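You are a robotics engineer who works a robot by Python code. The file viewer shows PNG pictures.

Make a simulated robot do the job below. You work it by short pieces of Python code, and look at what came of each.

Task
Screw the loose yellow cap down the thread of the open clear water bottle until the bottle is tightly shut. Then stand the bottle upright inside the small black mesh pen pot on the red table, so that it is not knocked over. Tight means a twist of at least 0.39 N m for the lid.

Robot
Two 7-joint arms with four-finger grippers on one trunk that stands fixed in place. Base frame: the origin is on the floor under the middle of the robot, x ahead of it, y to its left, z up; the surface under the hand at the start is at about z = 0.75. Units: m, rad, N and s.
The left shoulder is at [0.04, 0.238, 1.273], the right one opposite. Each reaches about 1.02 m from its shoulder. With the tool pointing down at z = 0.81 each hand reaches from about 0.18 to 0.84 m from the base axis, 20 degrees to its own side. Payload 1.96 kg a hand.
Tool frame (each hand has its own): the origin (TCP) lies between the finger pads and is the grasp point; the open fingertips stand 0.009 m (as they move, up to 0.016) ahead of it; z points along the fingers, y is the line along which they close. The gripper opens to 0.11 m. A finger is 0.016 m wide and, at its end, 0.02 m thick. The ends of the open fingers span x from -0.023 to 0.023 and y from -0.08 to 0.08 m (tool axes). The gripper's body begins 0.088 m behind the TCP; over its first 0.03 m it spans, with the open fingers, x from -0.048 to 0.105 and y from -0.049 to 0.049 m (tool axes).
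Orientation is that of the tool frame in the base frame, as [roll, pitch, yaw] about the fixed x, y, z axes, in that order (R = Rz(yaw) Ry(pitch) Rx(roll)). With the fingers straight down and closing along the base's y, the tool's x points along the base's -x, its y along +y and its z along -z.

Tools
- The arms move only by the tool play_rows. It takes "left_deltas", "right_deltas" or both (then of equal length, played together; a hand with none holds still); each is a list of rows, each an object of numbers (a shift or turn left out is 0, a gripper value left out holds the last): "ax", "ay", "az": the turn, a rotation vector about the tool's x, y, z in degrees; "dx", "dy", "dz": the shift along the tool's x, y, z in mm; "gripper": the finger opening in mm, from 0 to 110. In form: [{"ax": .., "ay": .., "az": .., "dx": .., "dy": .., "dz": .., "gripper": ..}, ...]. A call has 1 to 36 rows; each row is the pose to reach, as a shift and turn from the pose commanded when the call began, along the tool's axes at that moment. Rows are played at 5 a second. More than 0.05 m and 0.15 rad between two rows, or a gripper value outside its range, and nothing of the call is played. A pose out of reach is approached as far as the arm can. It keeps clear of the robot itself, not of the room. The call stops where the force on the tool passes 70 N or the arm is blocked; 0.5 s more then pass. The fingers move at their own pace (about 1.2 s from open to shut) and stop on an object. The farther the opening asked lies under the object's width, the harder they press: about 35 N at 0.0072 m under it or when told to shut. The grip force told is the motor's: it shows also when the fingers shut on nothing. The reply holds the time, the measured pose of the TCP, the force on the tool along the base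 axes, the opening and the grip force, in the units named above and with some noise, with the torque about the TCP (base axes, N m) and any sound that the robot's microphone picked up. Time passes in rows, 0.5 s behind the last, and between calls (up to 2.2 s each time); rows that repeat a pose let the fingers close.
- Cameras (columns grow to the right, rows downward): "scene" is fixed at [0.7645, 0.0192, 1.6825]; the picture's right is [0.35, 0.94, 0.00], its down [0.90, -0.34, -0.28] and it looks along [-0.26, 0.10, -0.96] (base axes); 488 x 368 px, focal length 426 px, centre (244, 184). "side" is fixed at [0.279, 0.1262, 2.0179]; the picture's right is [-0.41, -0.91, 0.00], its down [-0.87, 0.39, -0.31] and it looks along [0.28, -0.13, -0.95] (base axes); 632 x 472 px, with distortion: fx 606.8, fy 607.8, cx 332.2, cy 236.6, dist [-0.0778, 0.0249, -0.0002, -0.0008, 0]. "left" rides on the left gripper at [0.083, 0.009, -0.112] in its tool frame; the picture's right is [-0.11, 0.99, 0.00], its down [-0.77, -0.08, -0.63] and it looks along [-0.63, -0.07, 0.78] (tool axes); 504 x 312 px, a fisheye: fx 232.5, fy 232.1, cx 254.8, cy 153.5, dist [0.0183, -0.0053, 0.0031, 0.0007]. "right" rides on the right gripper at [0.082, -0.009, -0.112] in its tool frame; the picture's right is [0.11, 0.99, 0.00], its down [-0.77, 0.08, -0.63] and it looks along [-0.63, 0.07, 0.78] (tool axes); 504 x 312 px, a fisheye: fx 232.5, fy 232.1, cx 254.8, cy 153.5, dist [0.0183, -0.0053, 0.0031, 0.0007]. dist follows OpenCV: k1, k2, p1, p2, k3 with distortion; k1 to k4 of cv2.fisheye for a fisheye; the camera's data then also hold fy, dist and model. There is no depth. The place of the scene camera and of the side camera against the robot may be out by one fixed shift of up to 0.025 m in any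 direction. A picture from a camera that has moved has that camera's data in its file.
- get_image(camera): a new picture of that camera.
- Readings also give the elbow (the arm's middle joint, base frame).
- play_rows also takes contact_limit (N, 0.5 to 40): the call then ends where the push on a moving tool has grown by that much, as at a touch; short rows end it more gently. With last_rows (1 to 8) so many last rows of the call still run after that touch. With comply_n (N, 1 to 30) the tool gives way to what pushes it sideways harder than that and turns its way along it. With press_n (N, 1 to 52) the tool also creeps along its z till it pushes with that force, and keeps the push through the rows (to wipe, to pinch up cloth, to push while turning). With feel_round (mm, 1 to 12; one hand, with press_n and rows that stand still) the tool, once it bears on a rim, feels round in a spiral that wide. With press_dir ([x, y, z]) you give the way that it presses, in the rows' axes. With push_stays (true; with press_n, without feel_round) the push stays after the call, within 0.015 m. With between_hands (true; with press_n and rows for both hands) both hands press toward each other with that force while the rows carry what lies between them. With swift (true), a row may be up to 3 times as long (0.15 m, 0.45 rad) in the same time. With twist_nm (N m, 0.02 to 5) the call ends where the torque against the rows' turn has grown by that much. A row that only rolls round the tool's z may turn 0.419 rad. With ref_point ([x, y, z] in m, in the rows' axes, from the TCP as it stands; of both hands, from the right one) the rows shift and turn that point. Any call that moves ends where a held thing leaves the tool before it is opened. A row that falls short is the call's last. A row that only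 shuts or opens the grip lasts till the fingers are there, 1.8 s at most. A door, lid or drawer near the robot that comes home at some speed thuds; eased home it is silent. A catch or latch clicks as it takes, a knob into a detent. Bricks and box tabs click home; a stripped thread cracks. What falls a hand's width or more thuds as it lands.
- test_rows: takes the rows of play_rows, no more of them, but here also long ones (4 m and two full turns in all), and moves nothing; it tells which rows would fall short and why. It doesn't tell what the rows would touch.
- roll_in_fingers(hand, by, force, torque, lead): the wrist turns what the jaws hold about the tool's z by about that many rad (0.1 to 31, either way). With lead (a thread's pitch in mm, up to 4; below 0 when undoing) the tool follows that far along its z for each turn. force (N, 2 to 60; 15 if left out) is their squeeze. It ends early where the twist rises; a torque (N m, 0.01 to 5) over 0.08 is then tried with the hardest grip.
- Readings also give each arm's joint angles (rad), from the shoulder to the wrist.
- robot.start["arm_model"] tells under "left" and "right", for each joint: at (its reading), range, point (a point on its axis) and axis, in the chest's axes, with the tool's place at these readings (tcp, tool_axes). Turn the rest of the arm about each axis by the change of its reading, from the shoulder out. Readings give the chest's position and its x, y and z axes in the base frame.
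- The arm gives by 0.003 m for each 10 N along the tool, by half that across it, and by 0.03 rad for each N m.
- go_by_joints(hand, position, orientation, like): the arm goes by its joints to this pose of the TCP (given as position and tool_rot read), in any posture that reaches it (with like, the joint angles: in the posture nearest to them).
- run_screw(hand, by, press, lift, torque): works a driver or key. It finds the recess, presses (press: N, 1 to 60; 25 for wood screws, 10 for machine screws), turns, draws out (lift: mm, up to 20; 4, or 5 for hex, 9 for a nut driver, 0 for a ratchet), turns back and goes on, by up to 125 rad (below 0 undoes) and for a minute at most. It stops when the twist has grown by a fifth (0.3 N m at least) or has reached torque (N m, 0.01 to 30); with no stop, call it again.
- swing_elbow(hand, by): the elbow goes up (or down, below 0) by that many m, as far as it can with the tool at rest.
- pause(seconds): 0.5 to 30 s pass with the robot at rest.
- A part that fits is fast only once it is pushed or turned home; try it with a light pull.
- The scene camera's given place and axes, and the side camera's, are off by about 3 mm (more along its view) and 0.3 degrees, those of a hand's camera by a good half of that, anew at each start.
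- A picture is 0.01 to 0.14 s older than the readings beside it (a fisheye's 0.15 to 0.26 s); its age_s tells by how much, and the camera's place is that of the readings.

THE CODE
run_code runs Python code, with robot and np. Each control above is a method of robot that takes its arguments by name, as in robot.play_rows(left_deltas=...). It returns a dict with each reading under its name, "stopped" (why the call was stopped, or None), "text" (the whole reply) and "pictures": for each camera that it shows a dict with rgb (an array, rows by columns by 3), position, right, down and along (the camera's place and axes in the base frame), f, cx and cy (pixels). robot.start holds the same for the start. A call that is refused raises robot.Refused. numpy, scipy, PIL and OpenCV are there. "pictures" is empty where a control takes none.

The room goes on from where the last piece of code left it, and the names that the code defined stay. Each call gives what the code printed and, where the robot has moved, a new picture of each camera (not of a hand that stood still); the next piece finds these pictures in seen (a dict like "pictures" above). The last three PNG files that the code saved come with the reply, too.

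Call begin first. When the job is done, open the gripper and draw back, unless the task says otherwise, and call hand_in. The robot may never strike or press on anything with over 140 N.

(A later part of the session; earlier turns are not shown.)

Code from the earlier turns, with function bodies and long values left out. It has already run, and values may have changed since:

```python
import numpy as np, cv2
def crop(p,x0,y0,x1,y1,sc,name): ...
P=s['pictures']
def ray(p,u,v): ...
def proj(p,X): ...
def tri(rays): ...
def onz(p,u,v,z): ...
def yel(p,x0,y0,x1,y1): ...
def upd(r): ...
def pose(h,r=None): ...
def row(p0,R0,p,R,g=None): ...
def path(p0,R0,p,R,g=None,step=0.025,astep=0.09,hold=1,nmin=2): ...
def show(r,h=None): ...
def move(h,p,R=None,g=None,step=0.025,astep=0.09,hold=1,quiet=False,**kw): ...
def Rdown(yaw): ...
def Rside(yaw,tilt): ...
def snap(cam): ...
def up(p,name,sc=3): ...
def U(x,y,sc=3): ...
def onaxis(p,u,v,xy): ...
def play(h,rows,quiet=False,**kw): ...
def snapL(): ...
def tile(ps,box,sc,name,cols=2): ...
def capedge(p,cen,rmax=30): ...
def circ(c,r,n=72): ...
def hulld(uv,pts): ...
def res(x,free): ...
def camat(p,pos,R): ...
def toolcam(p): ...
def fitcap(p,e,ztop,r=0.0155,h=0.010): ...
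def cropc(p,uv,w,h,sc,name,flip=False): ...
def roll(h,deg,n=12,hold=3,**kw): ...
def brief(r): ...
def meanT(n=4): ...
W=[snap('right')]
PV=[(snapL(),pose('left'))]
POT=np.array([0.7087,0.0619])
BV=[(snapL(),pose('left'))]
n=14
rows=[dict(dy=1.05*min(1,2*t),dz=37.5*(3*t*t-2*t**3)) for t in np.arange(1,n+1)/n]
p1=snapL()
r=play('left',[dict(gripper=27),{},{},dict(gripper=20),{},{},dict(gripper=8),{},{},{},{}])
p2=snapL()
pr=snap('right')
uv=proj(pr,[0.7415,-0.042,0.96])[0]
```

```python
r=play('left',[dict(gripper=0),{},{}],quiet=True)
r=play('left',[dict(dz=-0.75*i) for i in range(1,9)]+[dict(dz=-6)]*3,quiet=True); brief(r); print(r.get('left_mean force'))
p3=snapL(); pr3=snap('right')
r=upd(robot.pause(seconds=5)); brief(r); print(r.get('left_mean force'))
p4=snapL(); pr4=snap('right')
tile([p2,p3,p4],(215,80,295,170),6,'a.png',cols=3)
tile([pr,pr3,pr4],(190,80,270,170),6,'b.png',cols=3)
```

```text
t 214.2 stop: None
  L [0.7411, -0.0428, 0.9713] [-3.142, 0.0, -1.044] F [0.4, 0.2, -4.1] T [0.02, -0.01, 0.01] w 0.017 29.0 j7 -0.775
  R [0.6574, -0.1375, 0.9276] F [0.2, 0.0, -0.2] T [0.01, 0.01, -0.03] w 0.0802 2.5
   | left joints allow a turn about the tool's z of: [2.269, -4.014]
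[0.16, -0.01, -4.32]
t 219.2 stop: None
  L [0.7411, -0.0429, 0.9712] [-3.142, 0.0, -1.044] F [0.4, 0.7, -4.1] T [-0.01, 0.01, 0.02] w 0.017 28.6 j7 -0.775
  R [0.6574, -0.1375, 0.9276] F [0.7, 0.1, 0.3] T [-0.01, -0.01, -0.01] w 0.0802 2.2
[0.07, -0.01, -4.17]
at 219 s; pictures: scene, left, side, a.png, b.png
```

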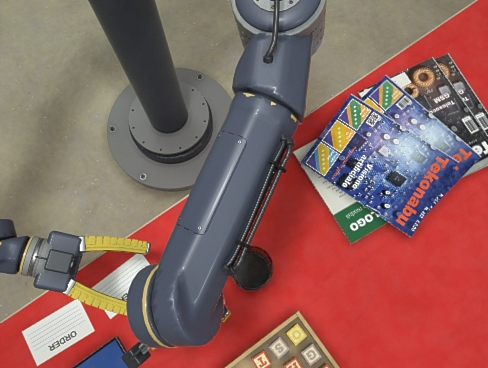

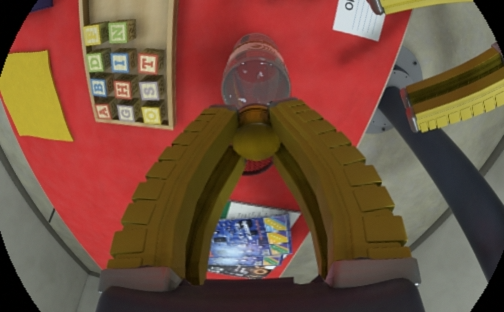

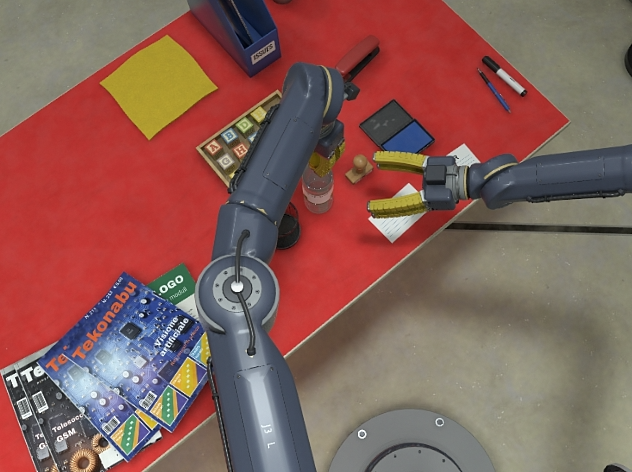

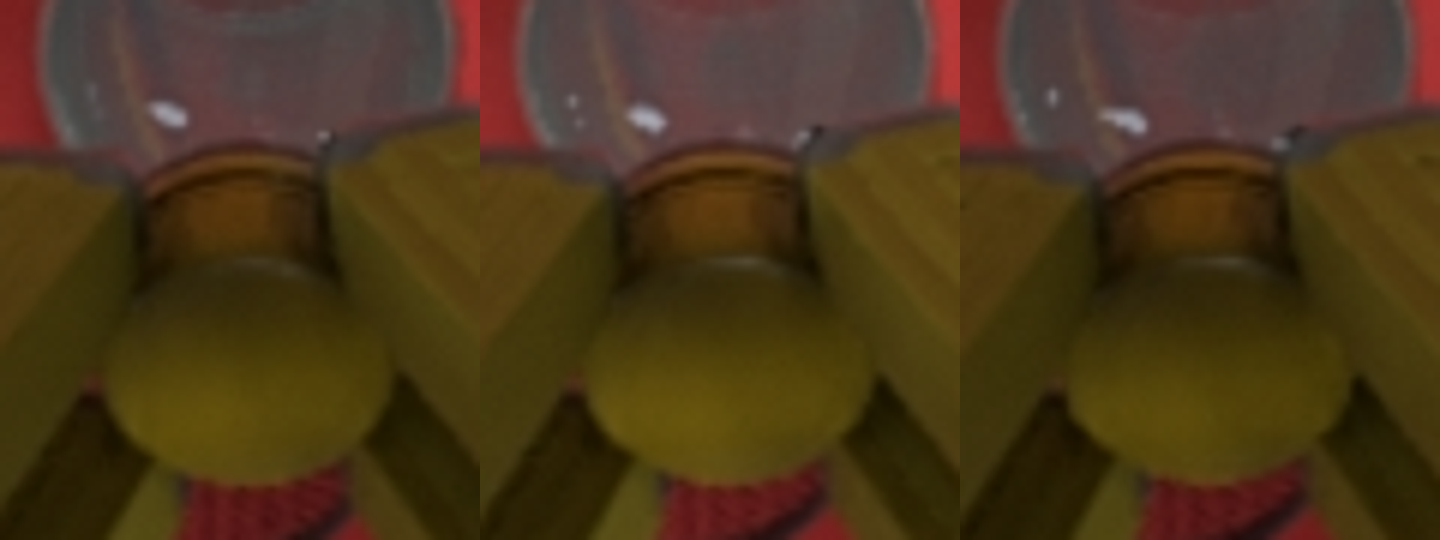

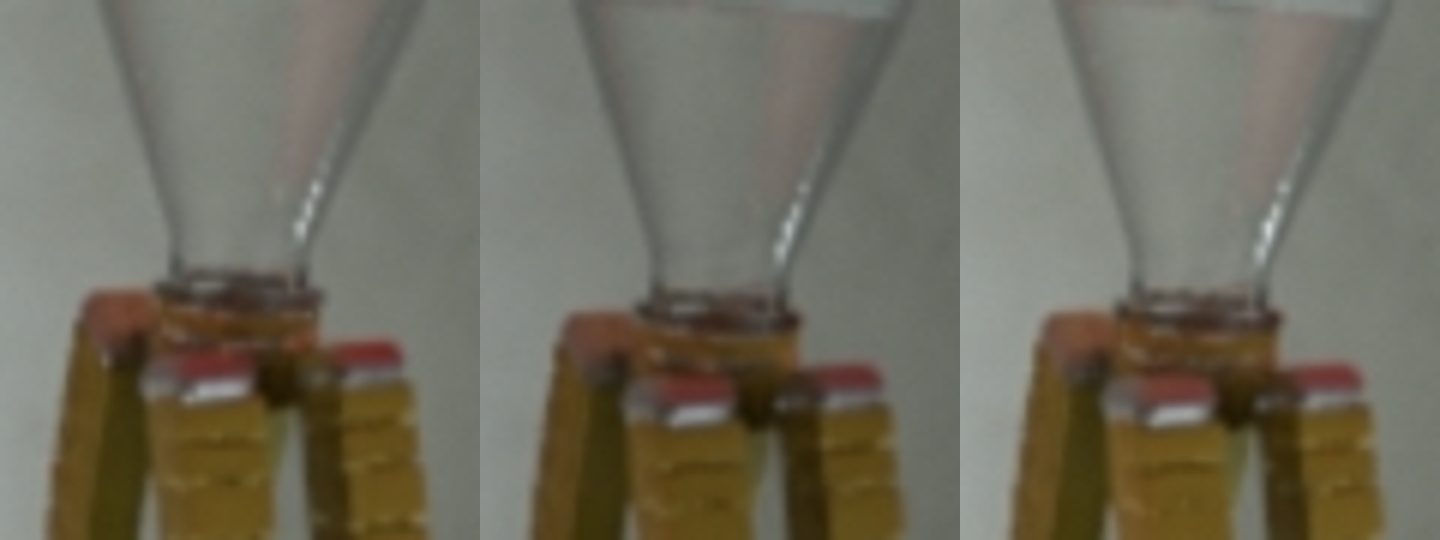

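```python
n=24
rows=[dict(dz=-117*(3*t*t-2*t**3)) for t in np.arange(1,n+1)/n]
print(robot.test_rows(left_deltas=rows)['text'])
r=play('left',rows+[rows[-1]])
pr=snap('right'); up(pr,'b.png')
if r['stopped'] is None and r['left_position'][2]>1.08:
    r=move('left',[POT[0],POT[1],1.088],Rdown(120),hold=4,step=0.007)
    print(r.get('left_mean force'))
    pr=snap('right'); pl=snapL(); up(pr,'b.png'); tile([pl],(195,10,315,170),6,'a.png',cols=1)
```

```text
every row is in reach
t 224.3 stopped None
  left [0.7416, -0.0428, 1.091] [-3.142, 0.0, -1.044] F [-0.4, 1.2, -4.5] T [-0.02, 0.02, -0.03] w 0.0164 g 28.5
t 230.0 stopped None
  left [0.7086, 0.062, 1.0866] [-3.141, 0.0, -1.054] F [-0.4, 0.7, -4.1] T [-0.03, 0.05, -0.02] w 0.0164 g 28.3
[0.06, -0.03, -4.16]
at 230 s; pictures: scene, left, side, b.png, a.png
```

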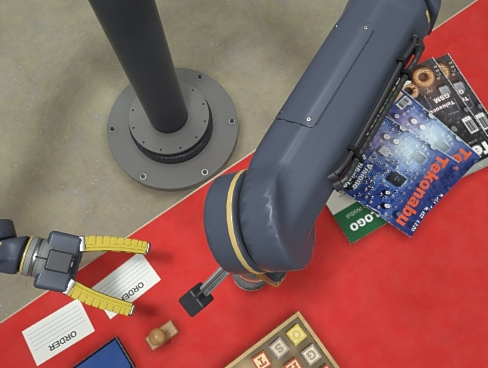

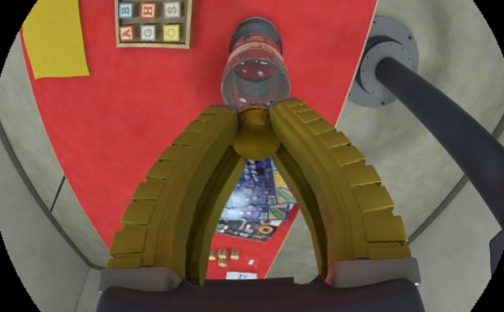

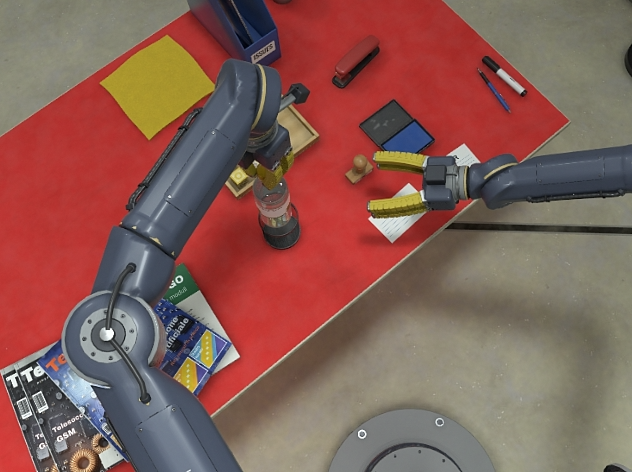

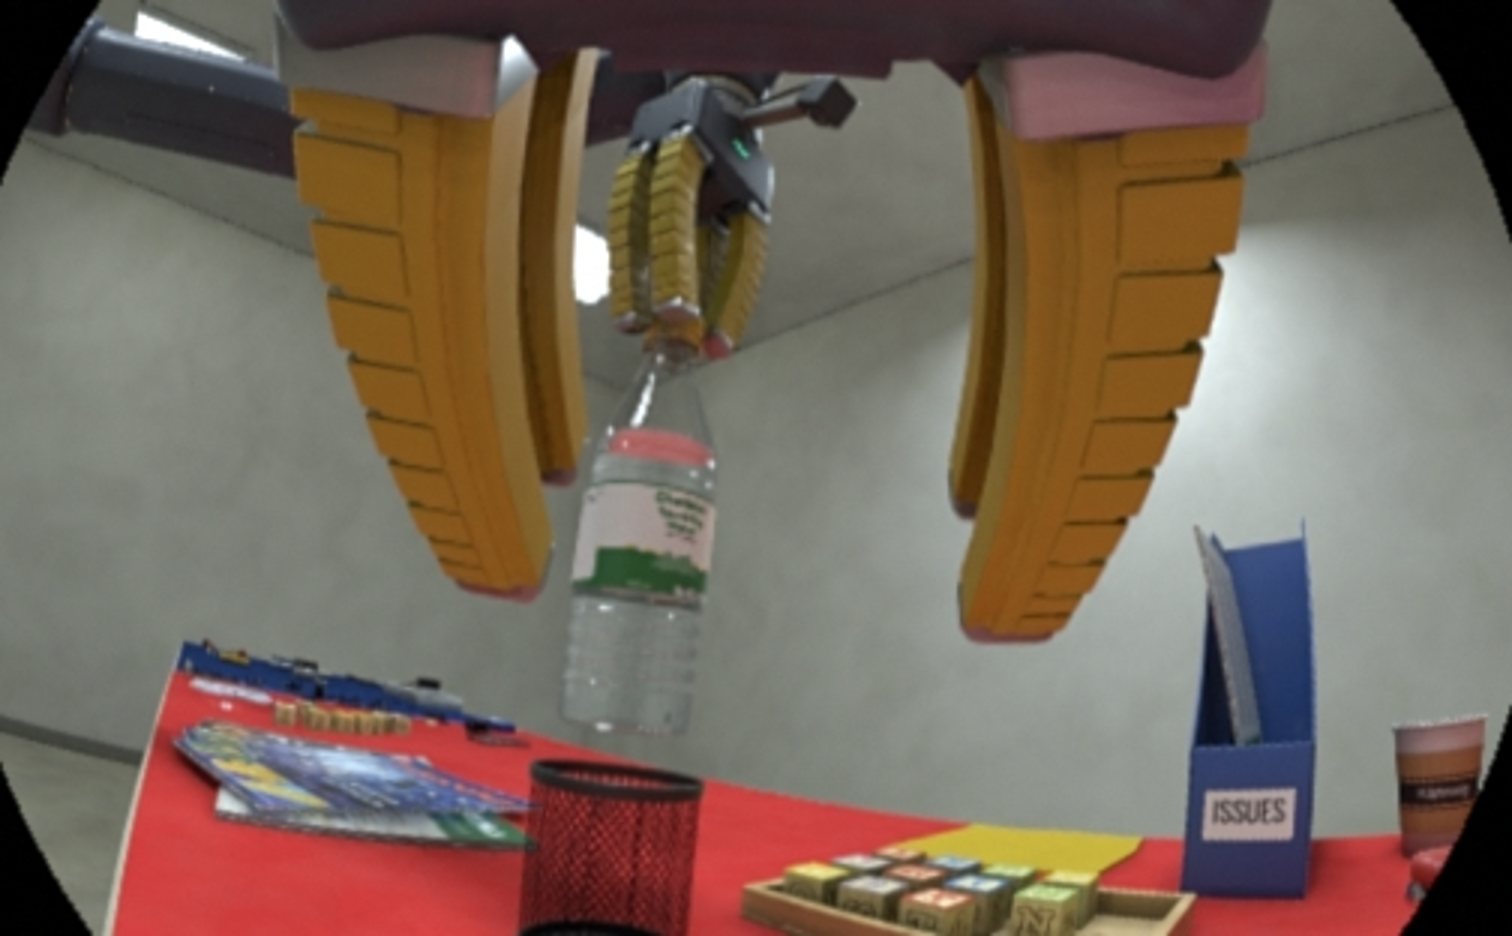

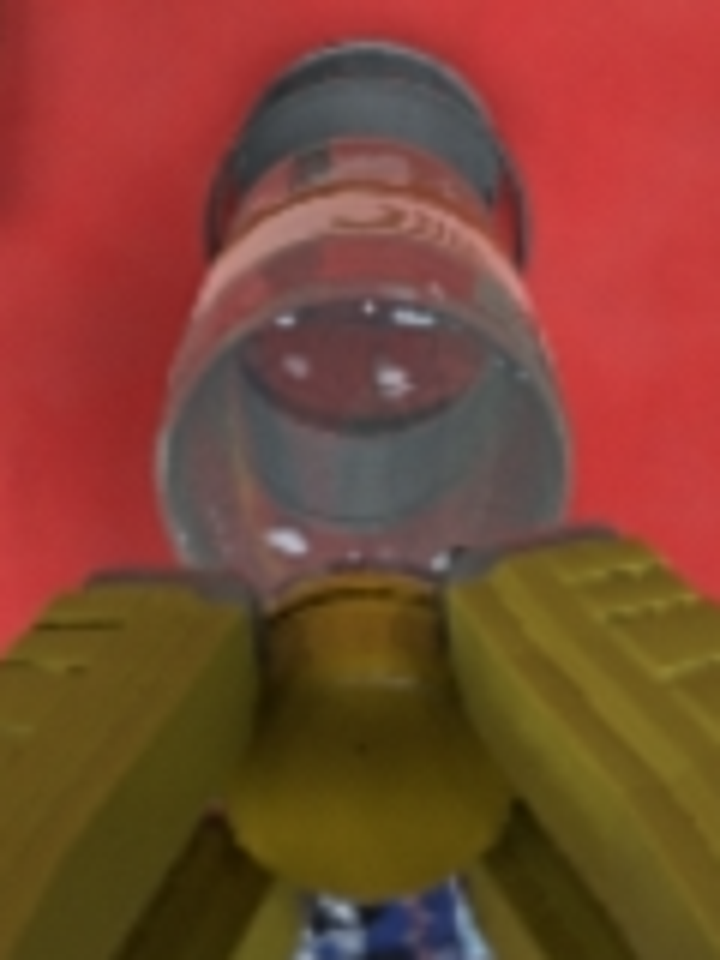

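```python
r=play('left',[dict(dz=2.0*i) for i in range(1,21)]+[dict(dz=40)]*2,contact_limit=2.5); print(r.get('left_mean force'))
prM=snap('right')
if r['stopped'] is None:
    r=play('left',[dict(dz=3.0*i) for i in range(1,23)]+[dict(dz=66)]*2,contact_limit=2.5); print(r.get('left_mean force'))
if r['stopped'] is None:
    r=play('left',[dict(dz=0.6*i) for i in range(1,31)],contact_limit=3.0)
r=upd(robot.pause(seconds=1)); brief(r); print(r.get('left_mean force'))
pr=snap('right'); tile([dict(rgb=prM['rgb'][::-1,::-1]),dict(rgb=pr['rgb'][::-1,::-1])],(150,100,270,312),5,'b.png',cols=2)
```

```text
t 234.6 stopped None
  left [0.7093, 0.0614, 1.0473] [-3.141, 0.0, -1.054] F [-0.5, -0.4, -4.5] T [0.02, 0.01, 0.0] w 0.0164 g 28.1
[0.33, 0.41, -3.93]
t 239.6 stopped None
  left [0.7091, 0.062, 0.9812] [-3.141, 0.0, -1.054] F [0.7, 0.5, -4.1] T [-0.02, -0.04, 0.0] w 0.0164 g 28.4
[-0.24, 0.33, -4.29]
t 243.8 stopped stopped in row 18 (left hand): the force on the tool changed by as much as was asked; the commanded pose now lies on the row's line, as far along as the tool got
  left [0.7086, 0.0624, 0.9728] [-3.141, 0.0, -1.054] F [0.0, 0.7, -2.7] T [0.03, 0.02, 0.0] w 0.0164 g 28.3
t 244.8 stop: None
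  L [0.7086, 0.0624, 0.9728] [-3.141, 0.0, -1.054] F [-0.5, 0.0, -2.9] T [0.02, -0.02, -0.01] w 0.0164 29.4 j7 -0.654
  R [0.6574, -0.1375, 0.9276] F [0.2, -0.2, 0.4] T [0.01, 0.02, -0.04] w 0.0802 1.6
[0.03, 0.28, -2.96]
at 245 s; pictures: scene, left, side, b.png
```

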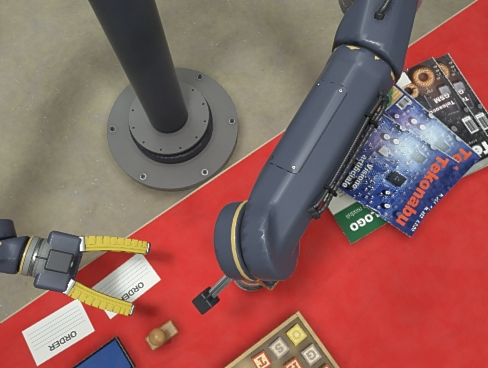

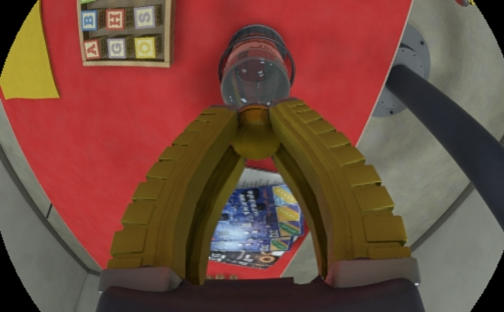

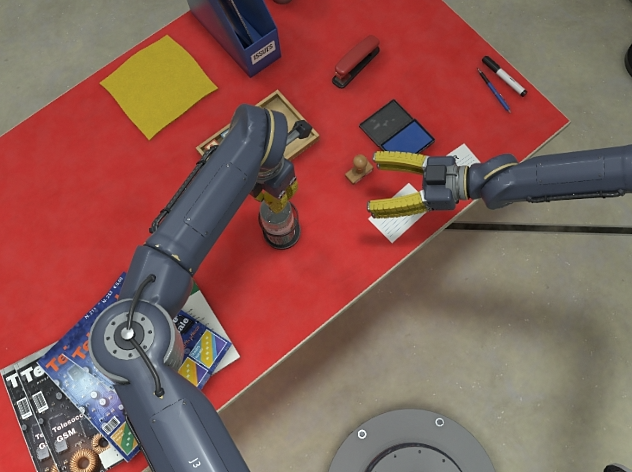

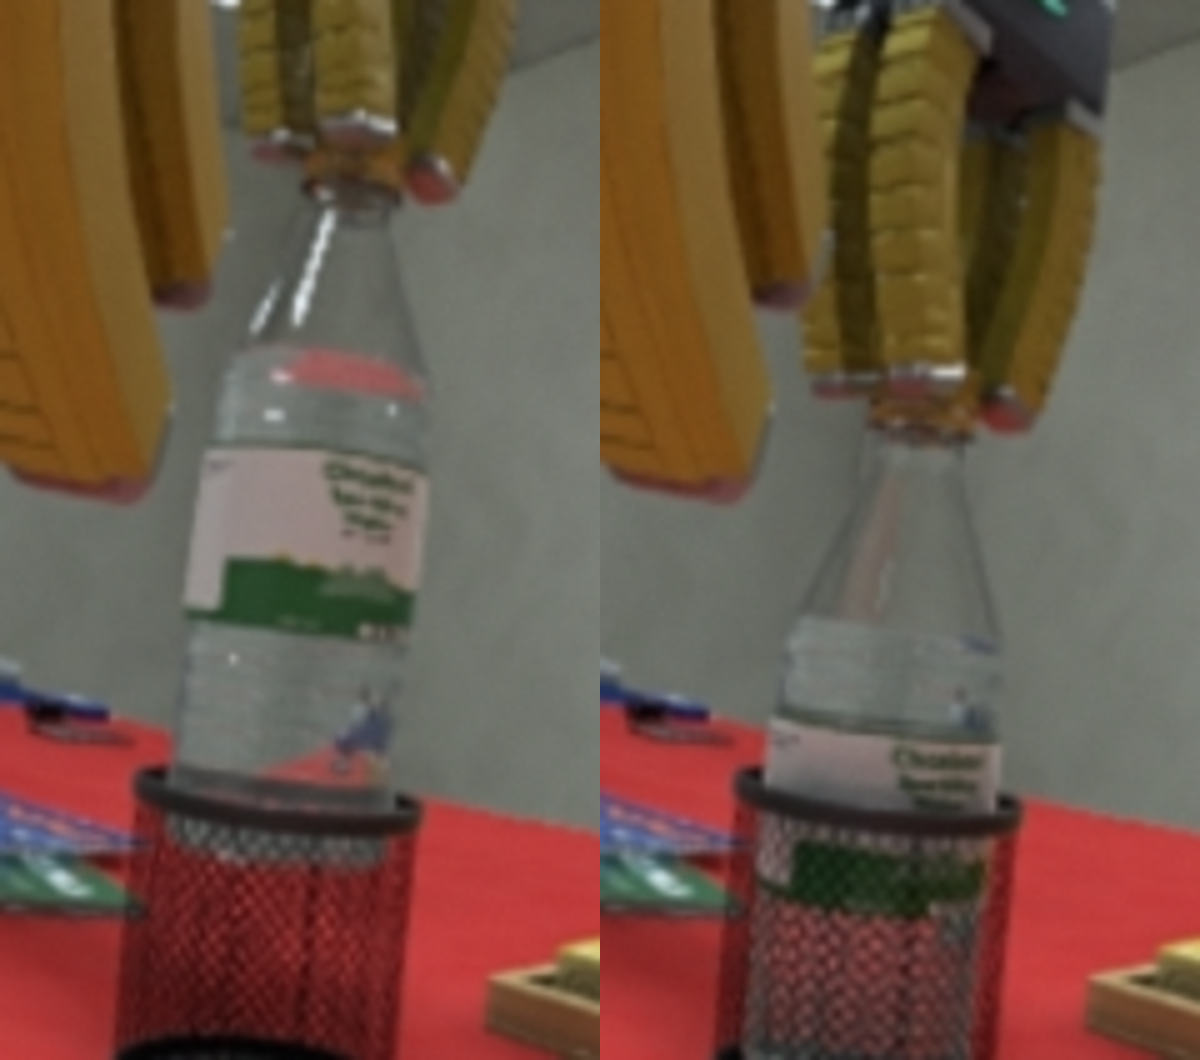

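```python
r=play('left',[dict(dz=0.4),dict(dz=0.8),dict(dz=1.1),dict(dz=1.1),dict(dz=1.1),dict(dz=1.1)]); print(r.get('left_mean force'))
r=play('left',[dict(gripper=24),{},{},dict(gripper=55),{},{},{}],quiet=True); brief(r)
n=14
rows=[dict(dz=-100*(3*t*t-2*t**3)) for t in np.arange(1,n+1)/n]
if r['left_gripper_width']>0.05:
    r=play('left',rows+[rows[-1]],quiet=True); brief(r)
pr=snap('right'); up(pr,'b.png')
```

```text
t 246.1 stopped None
  left [0.7083, 0.0624, 0.9727] [-3.141, 0.0, -1.054] F [1.9, 0.6, -1.2] T [-0.04, -0.01, 0.03] w 0.0164 g 28.7
[0.05, 0.47, -0.36]
t 248.5 stop: None
  L [0.7087, 0.0616, 0.9707] [-3.141, 0.0, -1.054] F [0.0, 0.8, -0.6] T [-0.01, 0.03, 0.0] w 0.0556 2.7 j7 -0.653
  R [0.6573, -0.1375, 0.9277] F [0.0, 0.0, 0.1] T [0.01, 0.04, -0.03] w 0.0802 2.1
   | left joints allow a turn about the tool's z of: [2.443, -4.014]
t 251.6 stop: None
  L [0.7094, 0.063, 1.0711] [-3.141, 0.0, -1.054] F [-0.2, -0.2, 0.3] T [0.02, -0.02, 0.02] w 0.0556 2.8 j7 -0.707
  R [0.6573, -0.1374, 0.9276] F [0.4, 0.6, -0.3] T [0.01, -0.01, 0.02] w 0.0802 1.9
   | left joints allow a turn about the tool's z of: [2.269, -4.014]
at 252 s; pictures: scene, left, side, b.png
```

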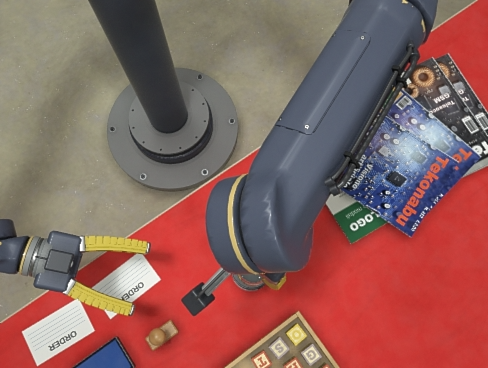

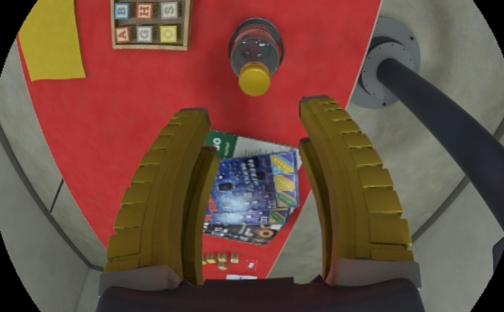

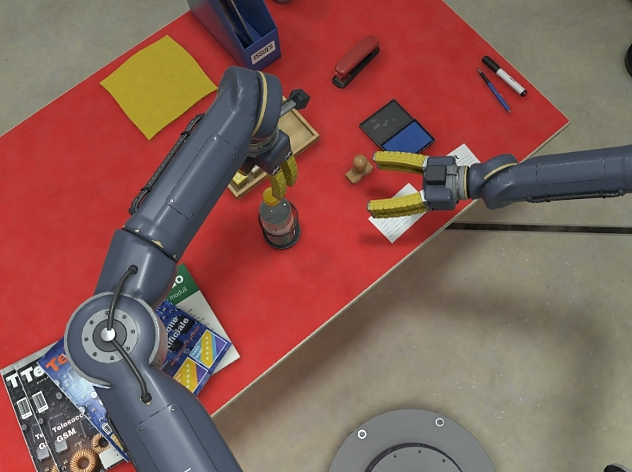

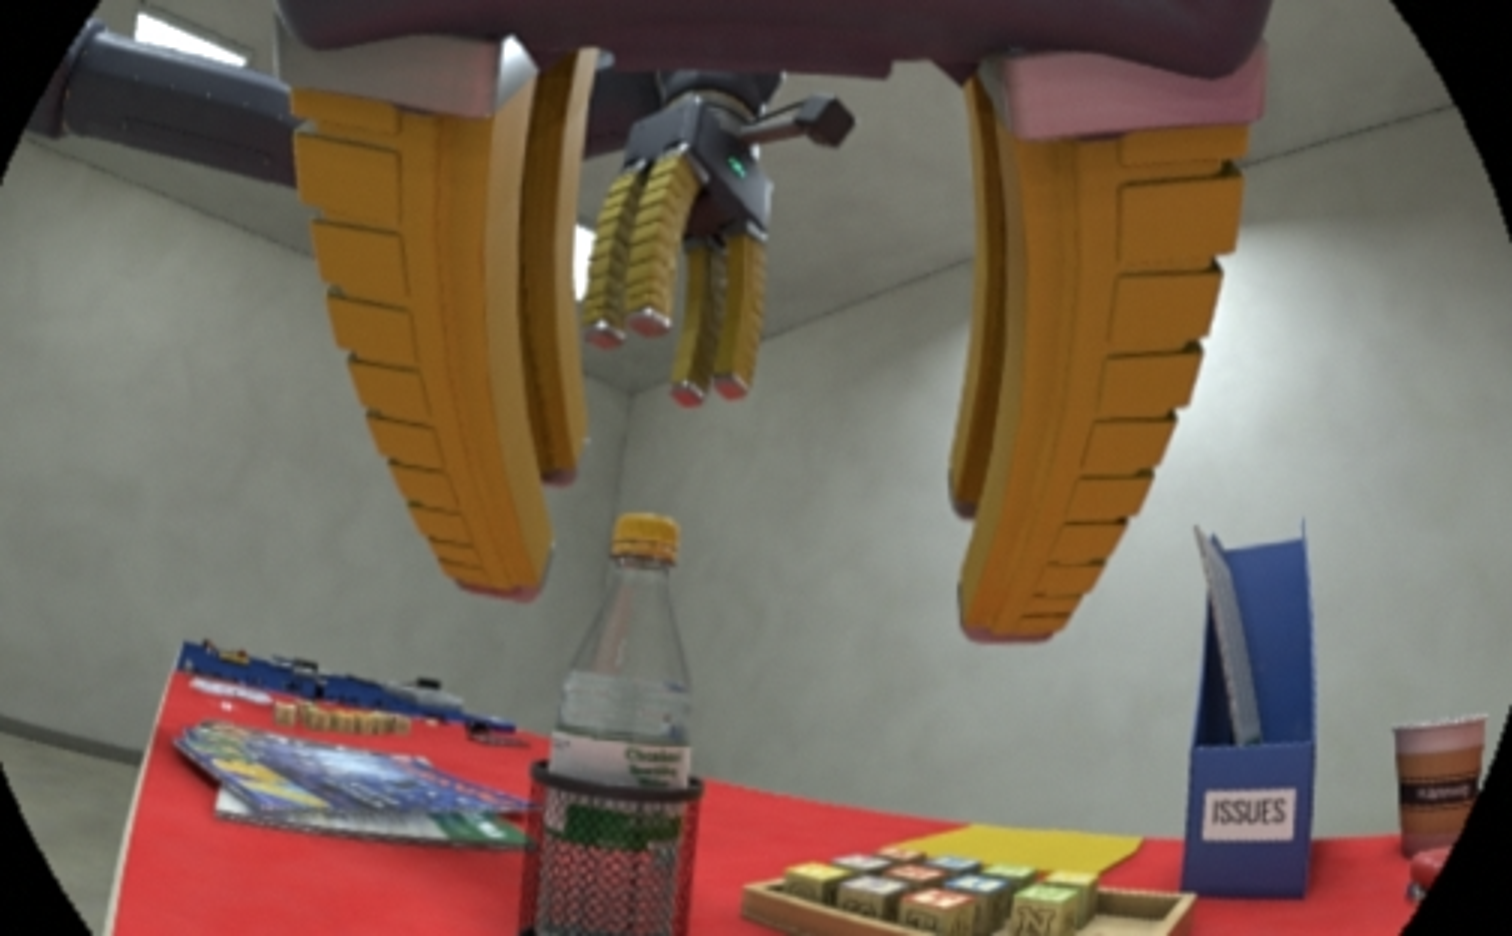

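```python
r=move('left',[0.50,0.30,1.13],Rdown(90),g=110,hold=1)
r=move('right',[0.56,-0.30,1.10],Rside(45,30),g=110,hold=1)
r=upd(robot.pause(seconds=3)); show(r)
a=snap('scene'); b=snap('side')
tile([P['scene'],a],(0,130,400,368),2,'a.png',cols=2)
tile([P['side'],b],(180,20,540,310),2,'b.png',cols=2)
crop(a,210,230,295,310,9,'c.png')
```

```text
t 256.1 stopped None
  left [0.4978, 0.2998, 1.1303] [-3.14, 0.0, -1.565] F [0.1, 0.4, -0.1] T [-0.01, 0.01, 0.0] w 0.1099 g 0.1
t 259.6 stopped None
  right [0.5608, -0.2991, 1.101] [-3.138, 1.044, -2.356] F [-0.3, 0.3, -0.5] T [-0.03, 0.05, -0.03] w 0.1101 g 0.1
t 262.6 stopped None
  left [0.4979, 0.2997, 1.1303] [-3.14, 0.0, -1.565] F [0.2, -0.2, -0.2] T [0.02, 0.0, -0.02] w 0.1099 g 0.1
  right [0.5609, -0.2989, 1.1006] [-3.138, 1.044, -2.356] F [1.2, 1.2, -0.2] T [-0.04, -0.02, -0.01] w 0.1101 g 0.0
at 263 s; pictures: scene, right, left, side, a.png, b.png, c.png
```

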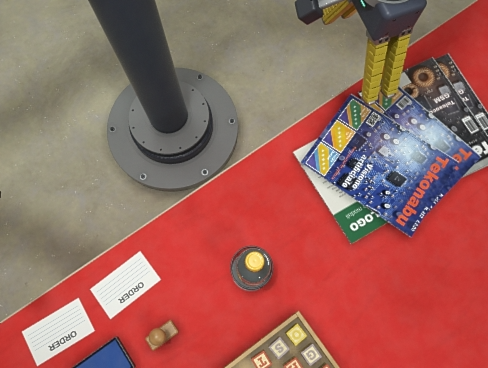

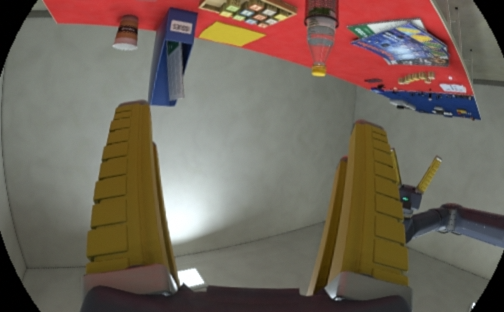

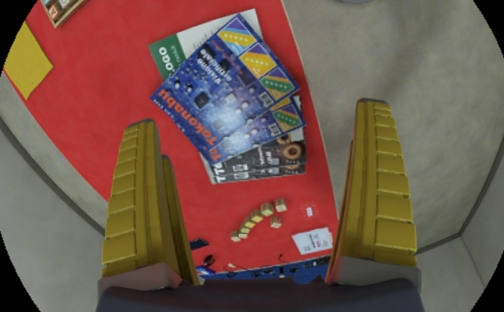

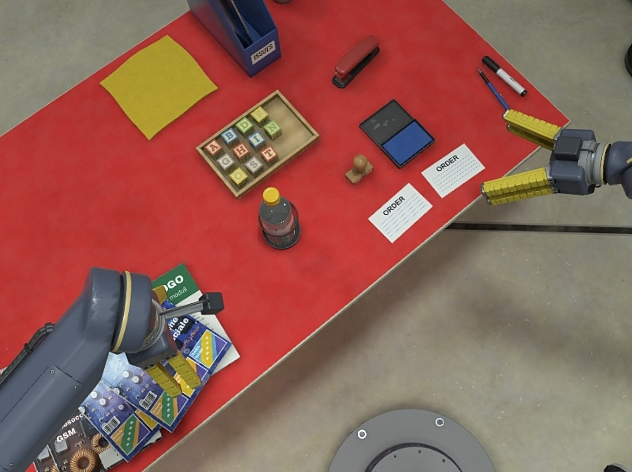

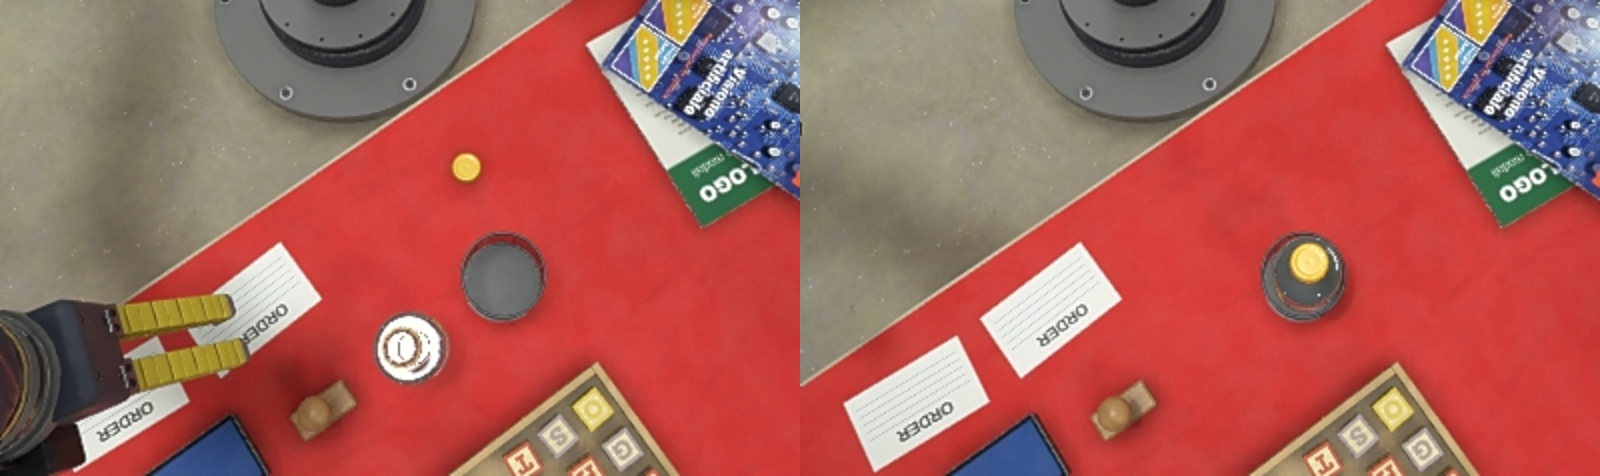

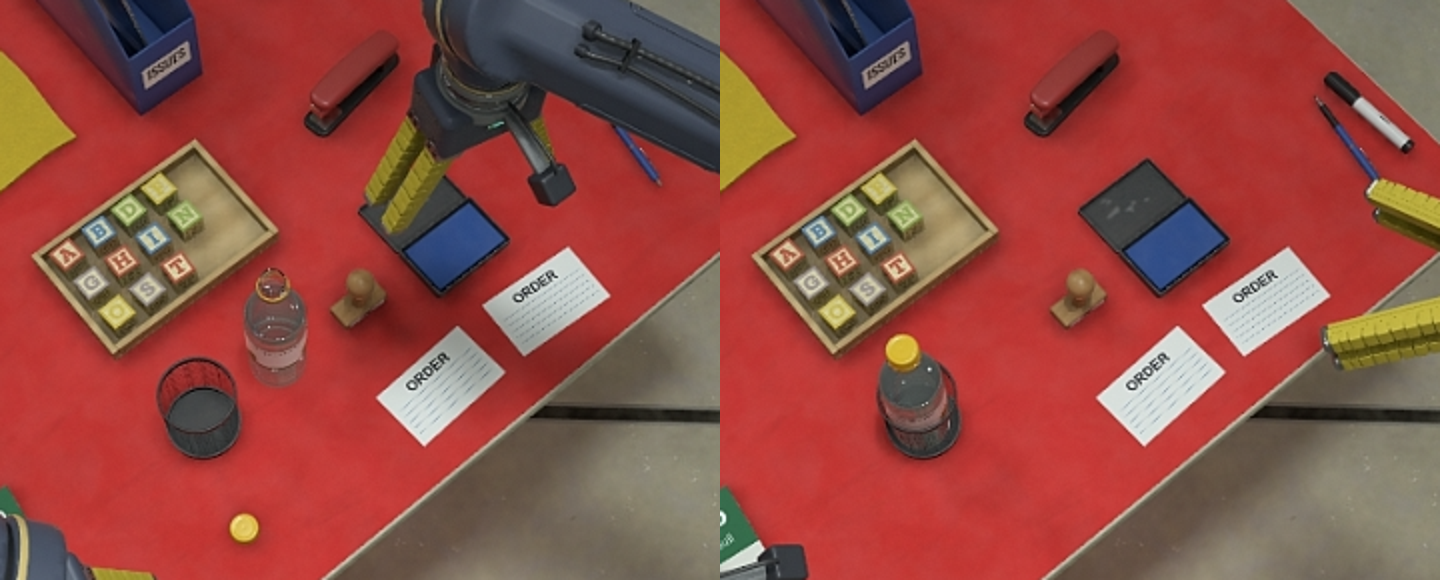

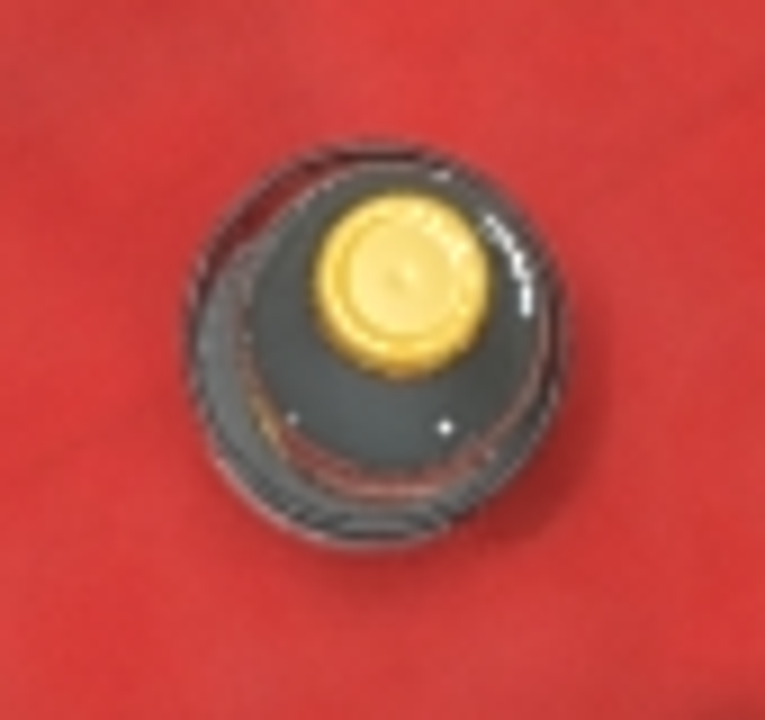

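Request:
hand_in()

```text
Handed in.
```

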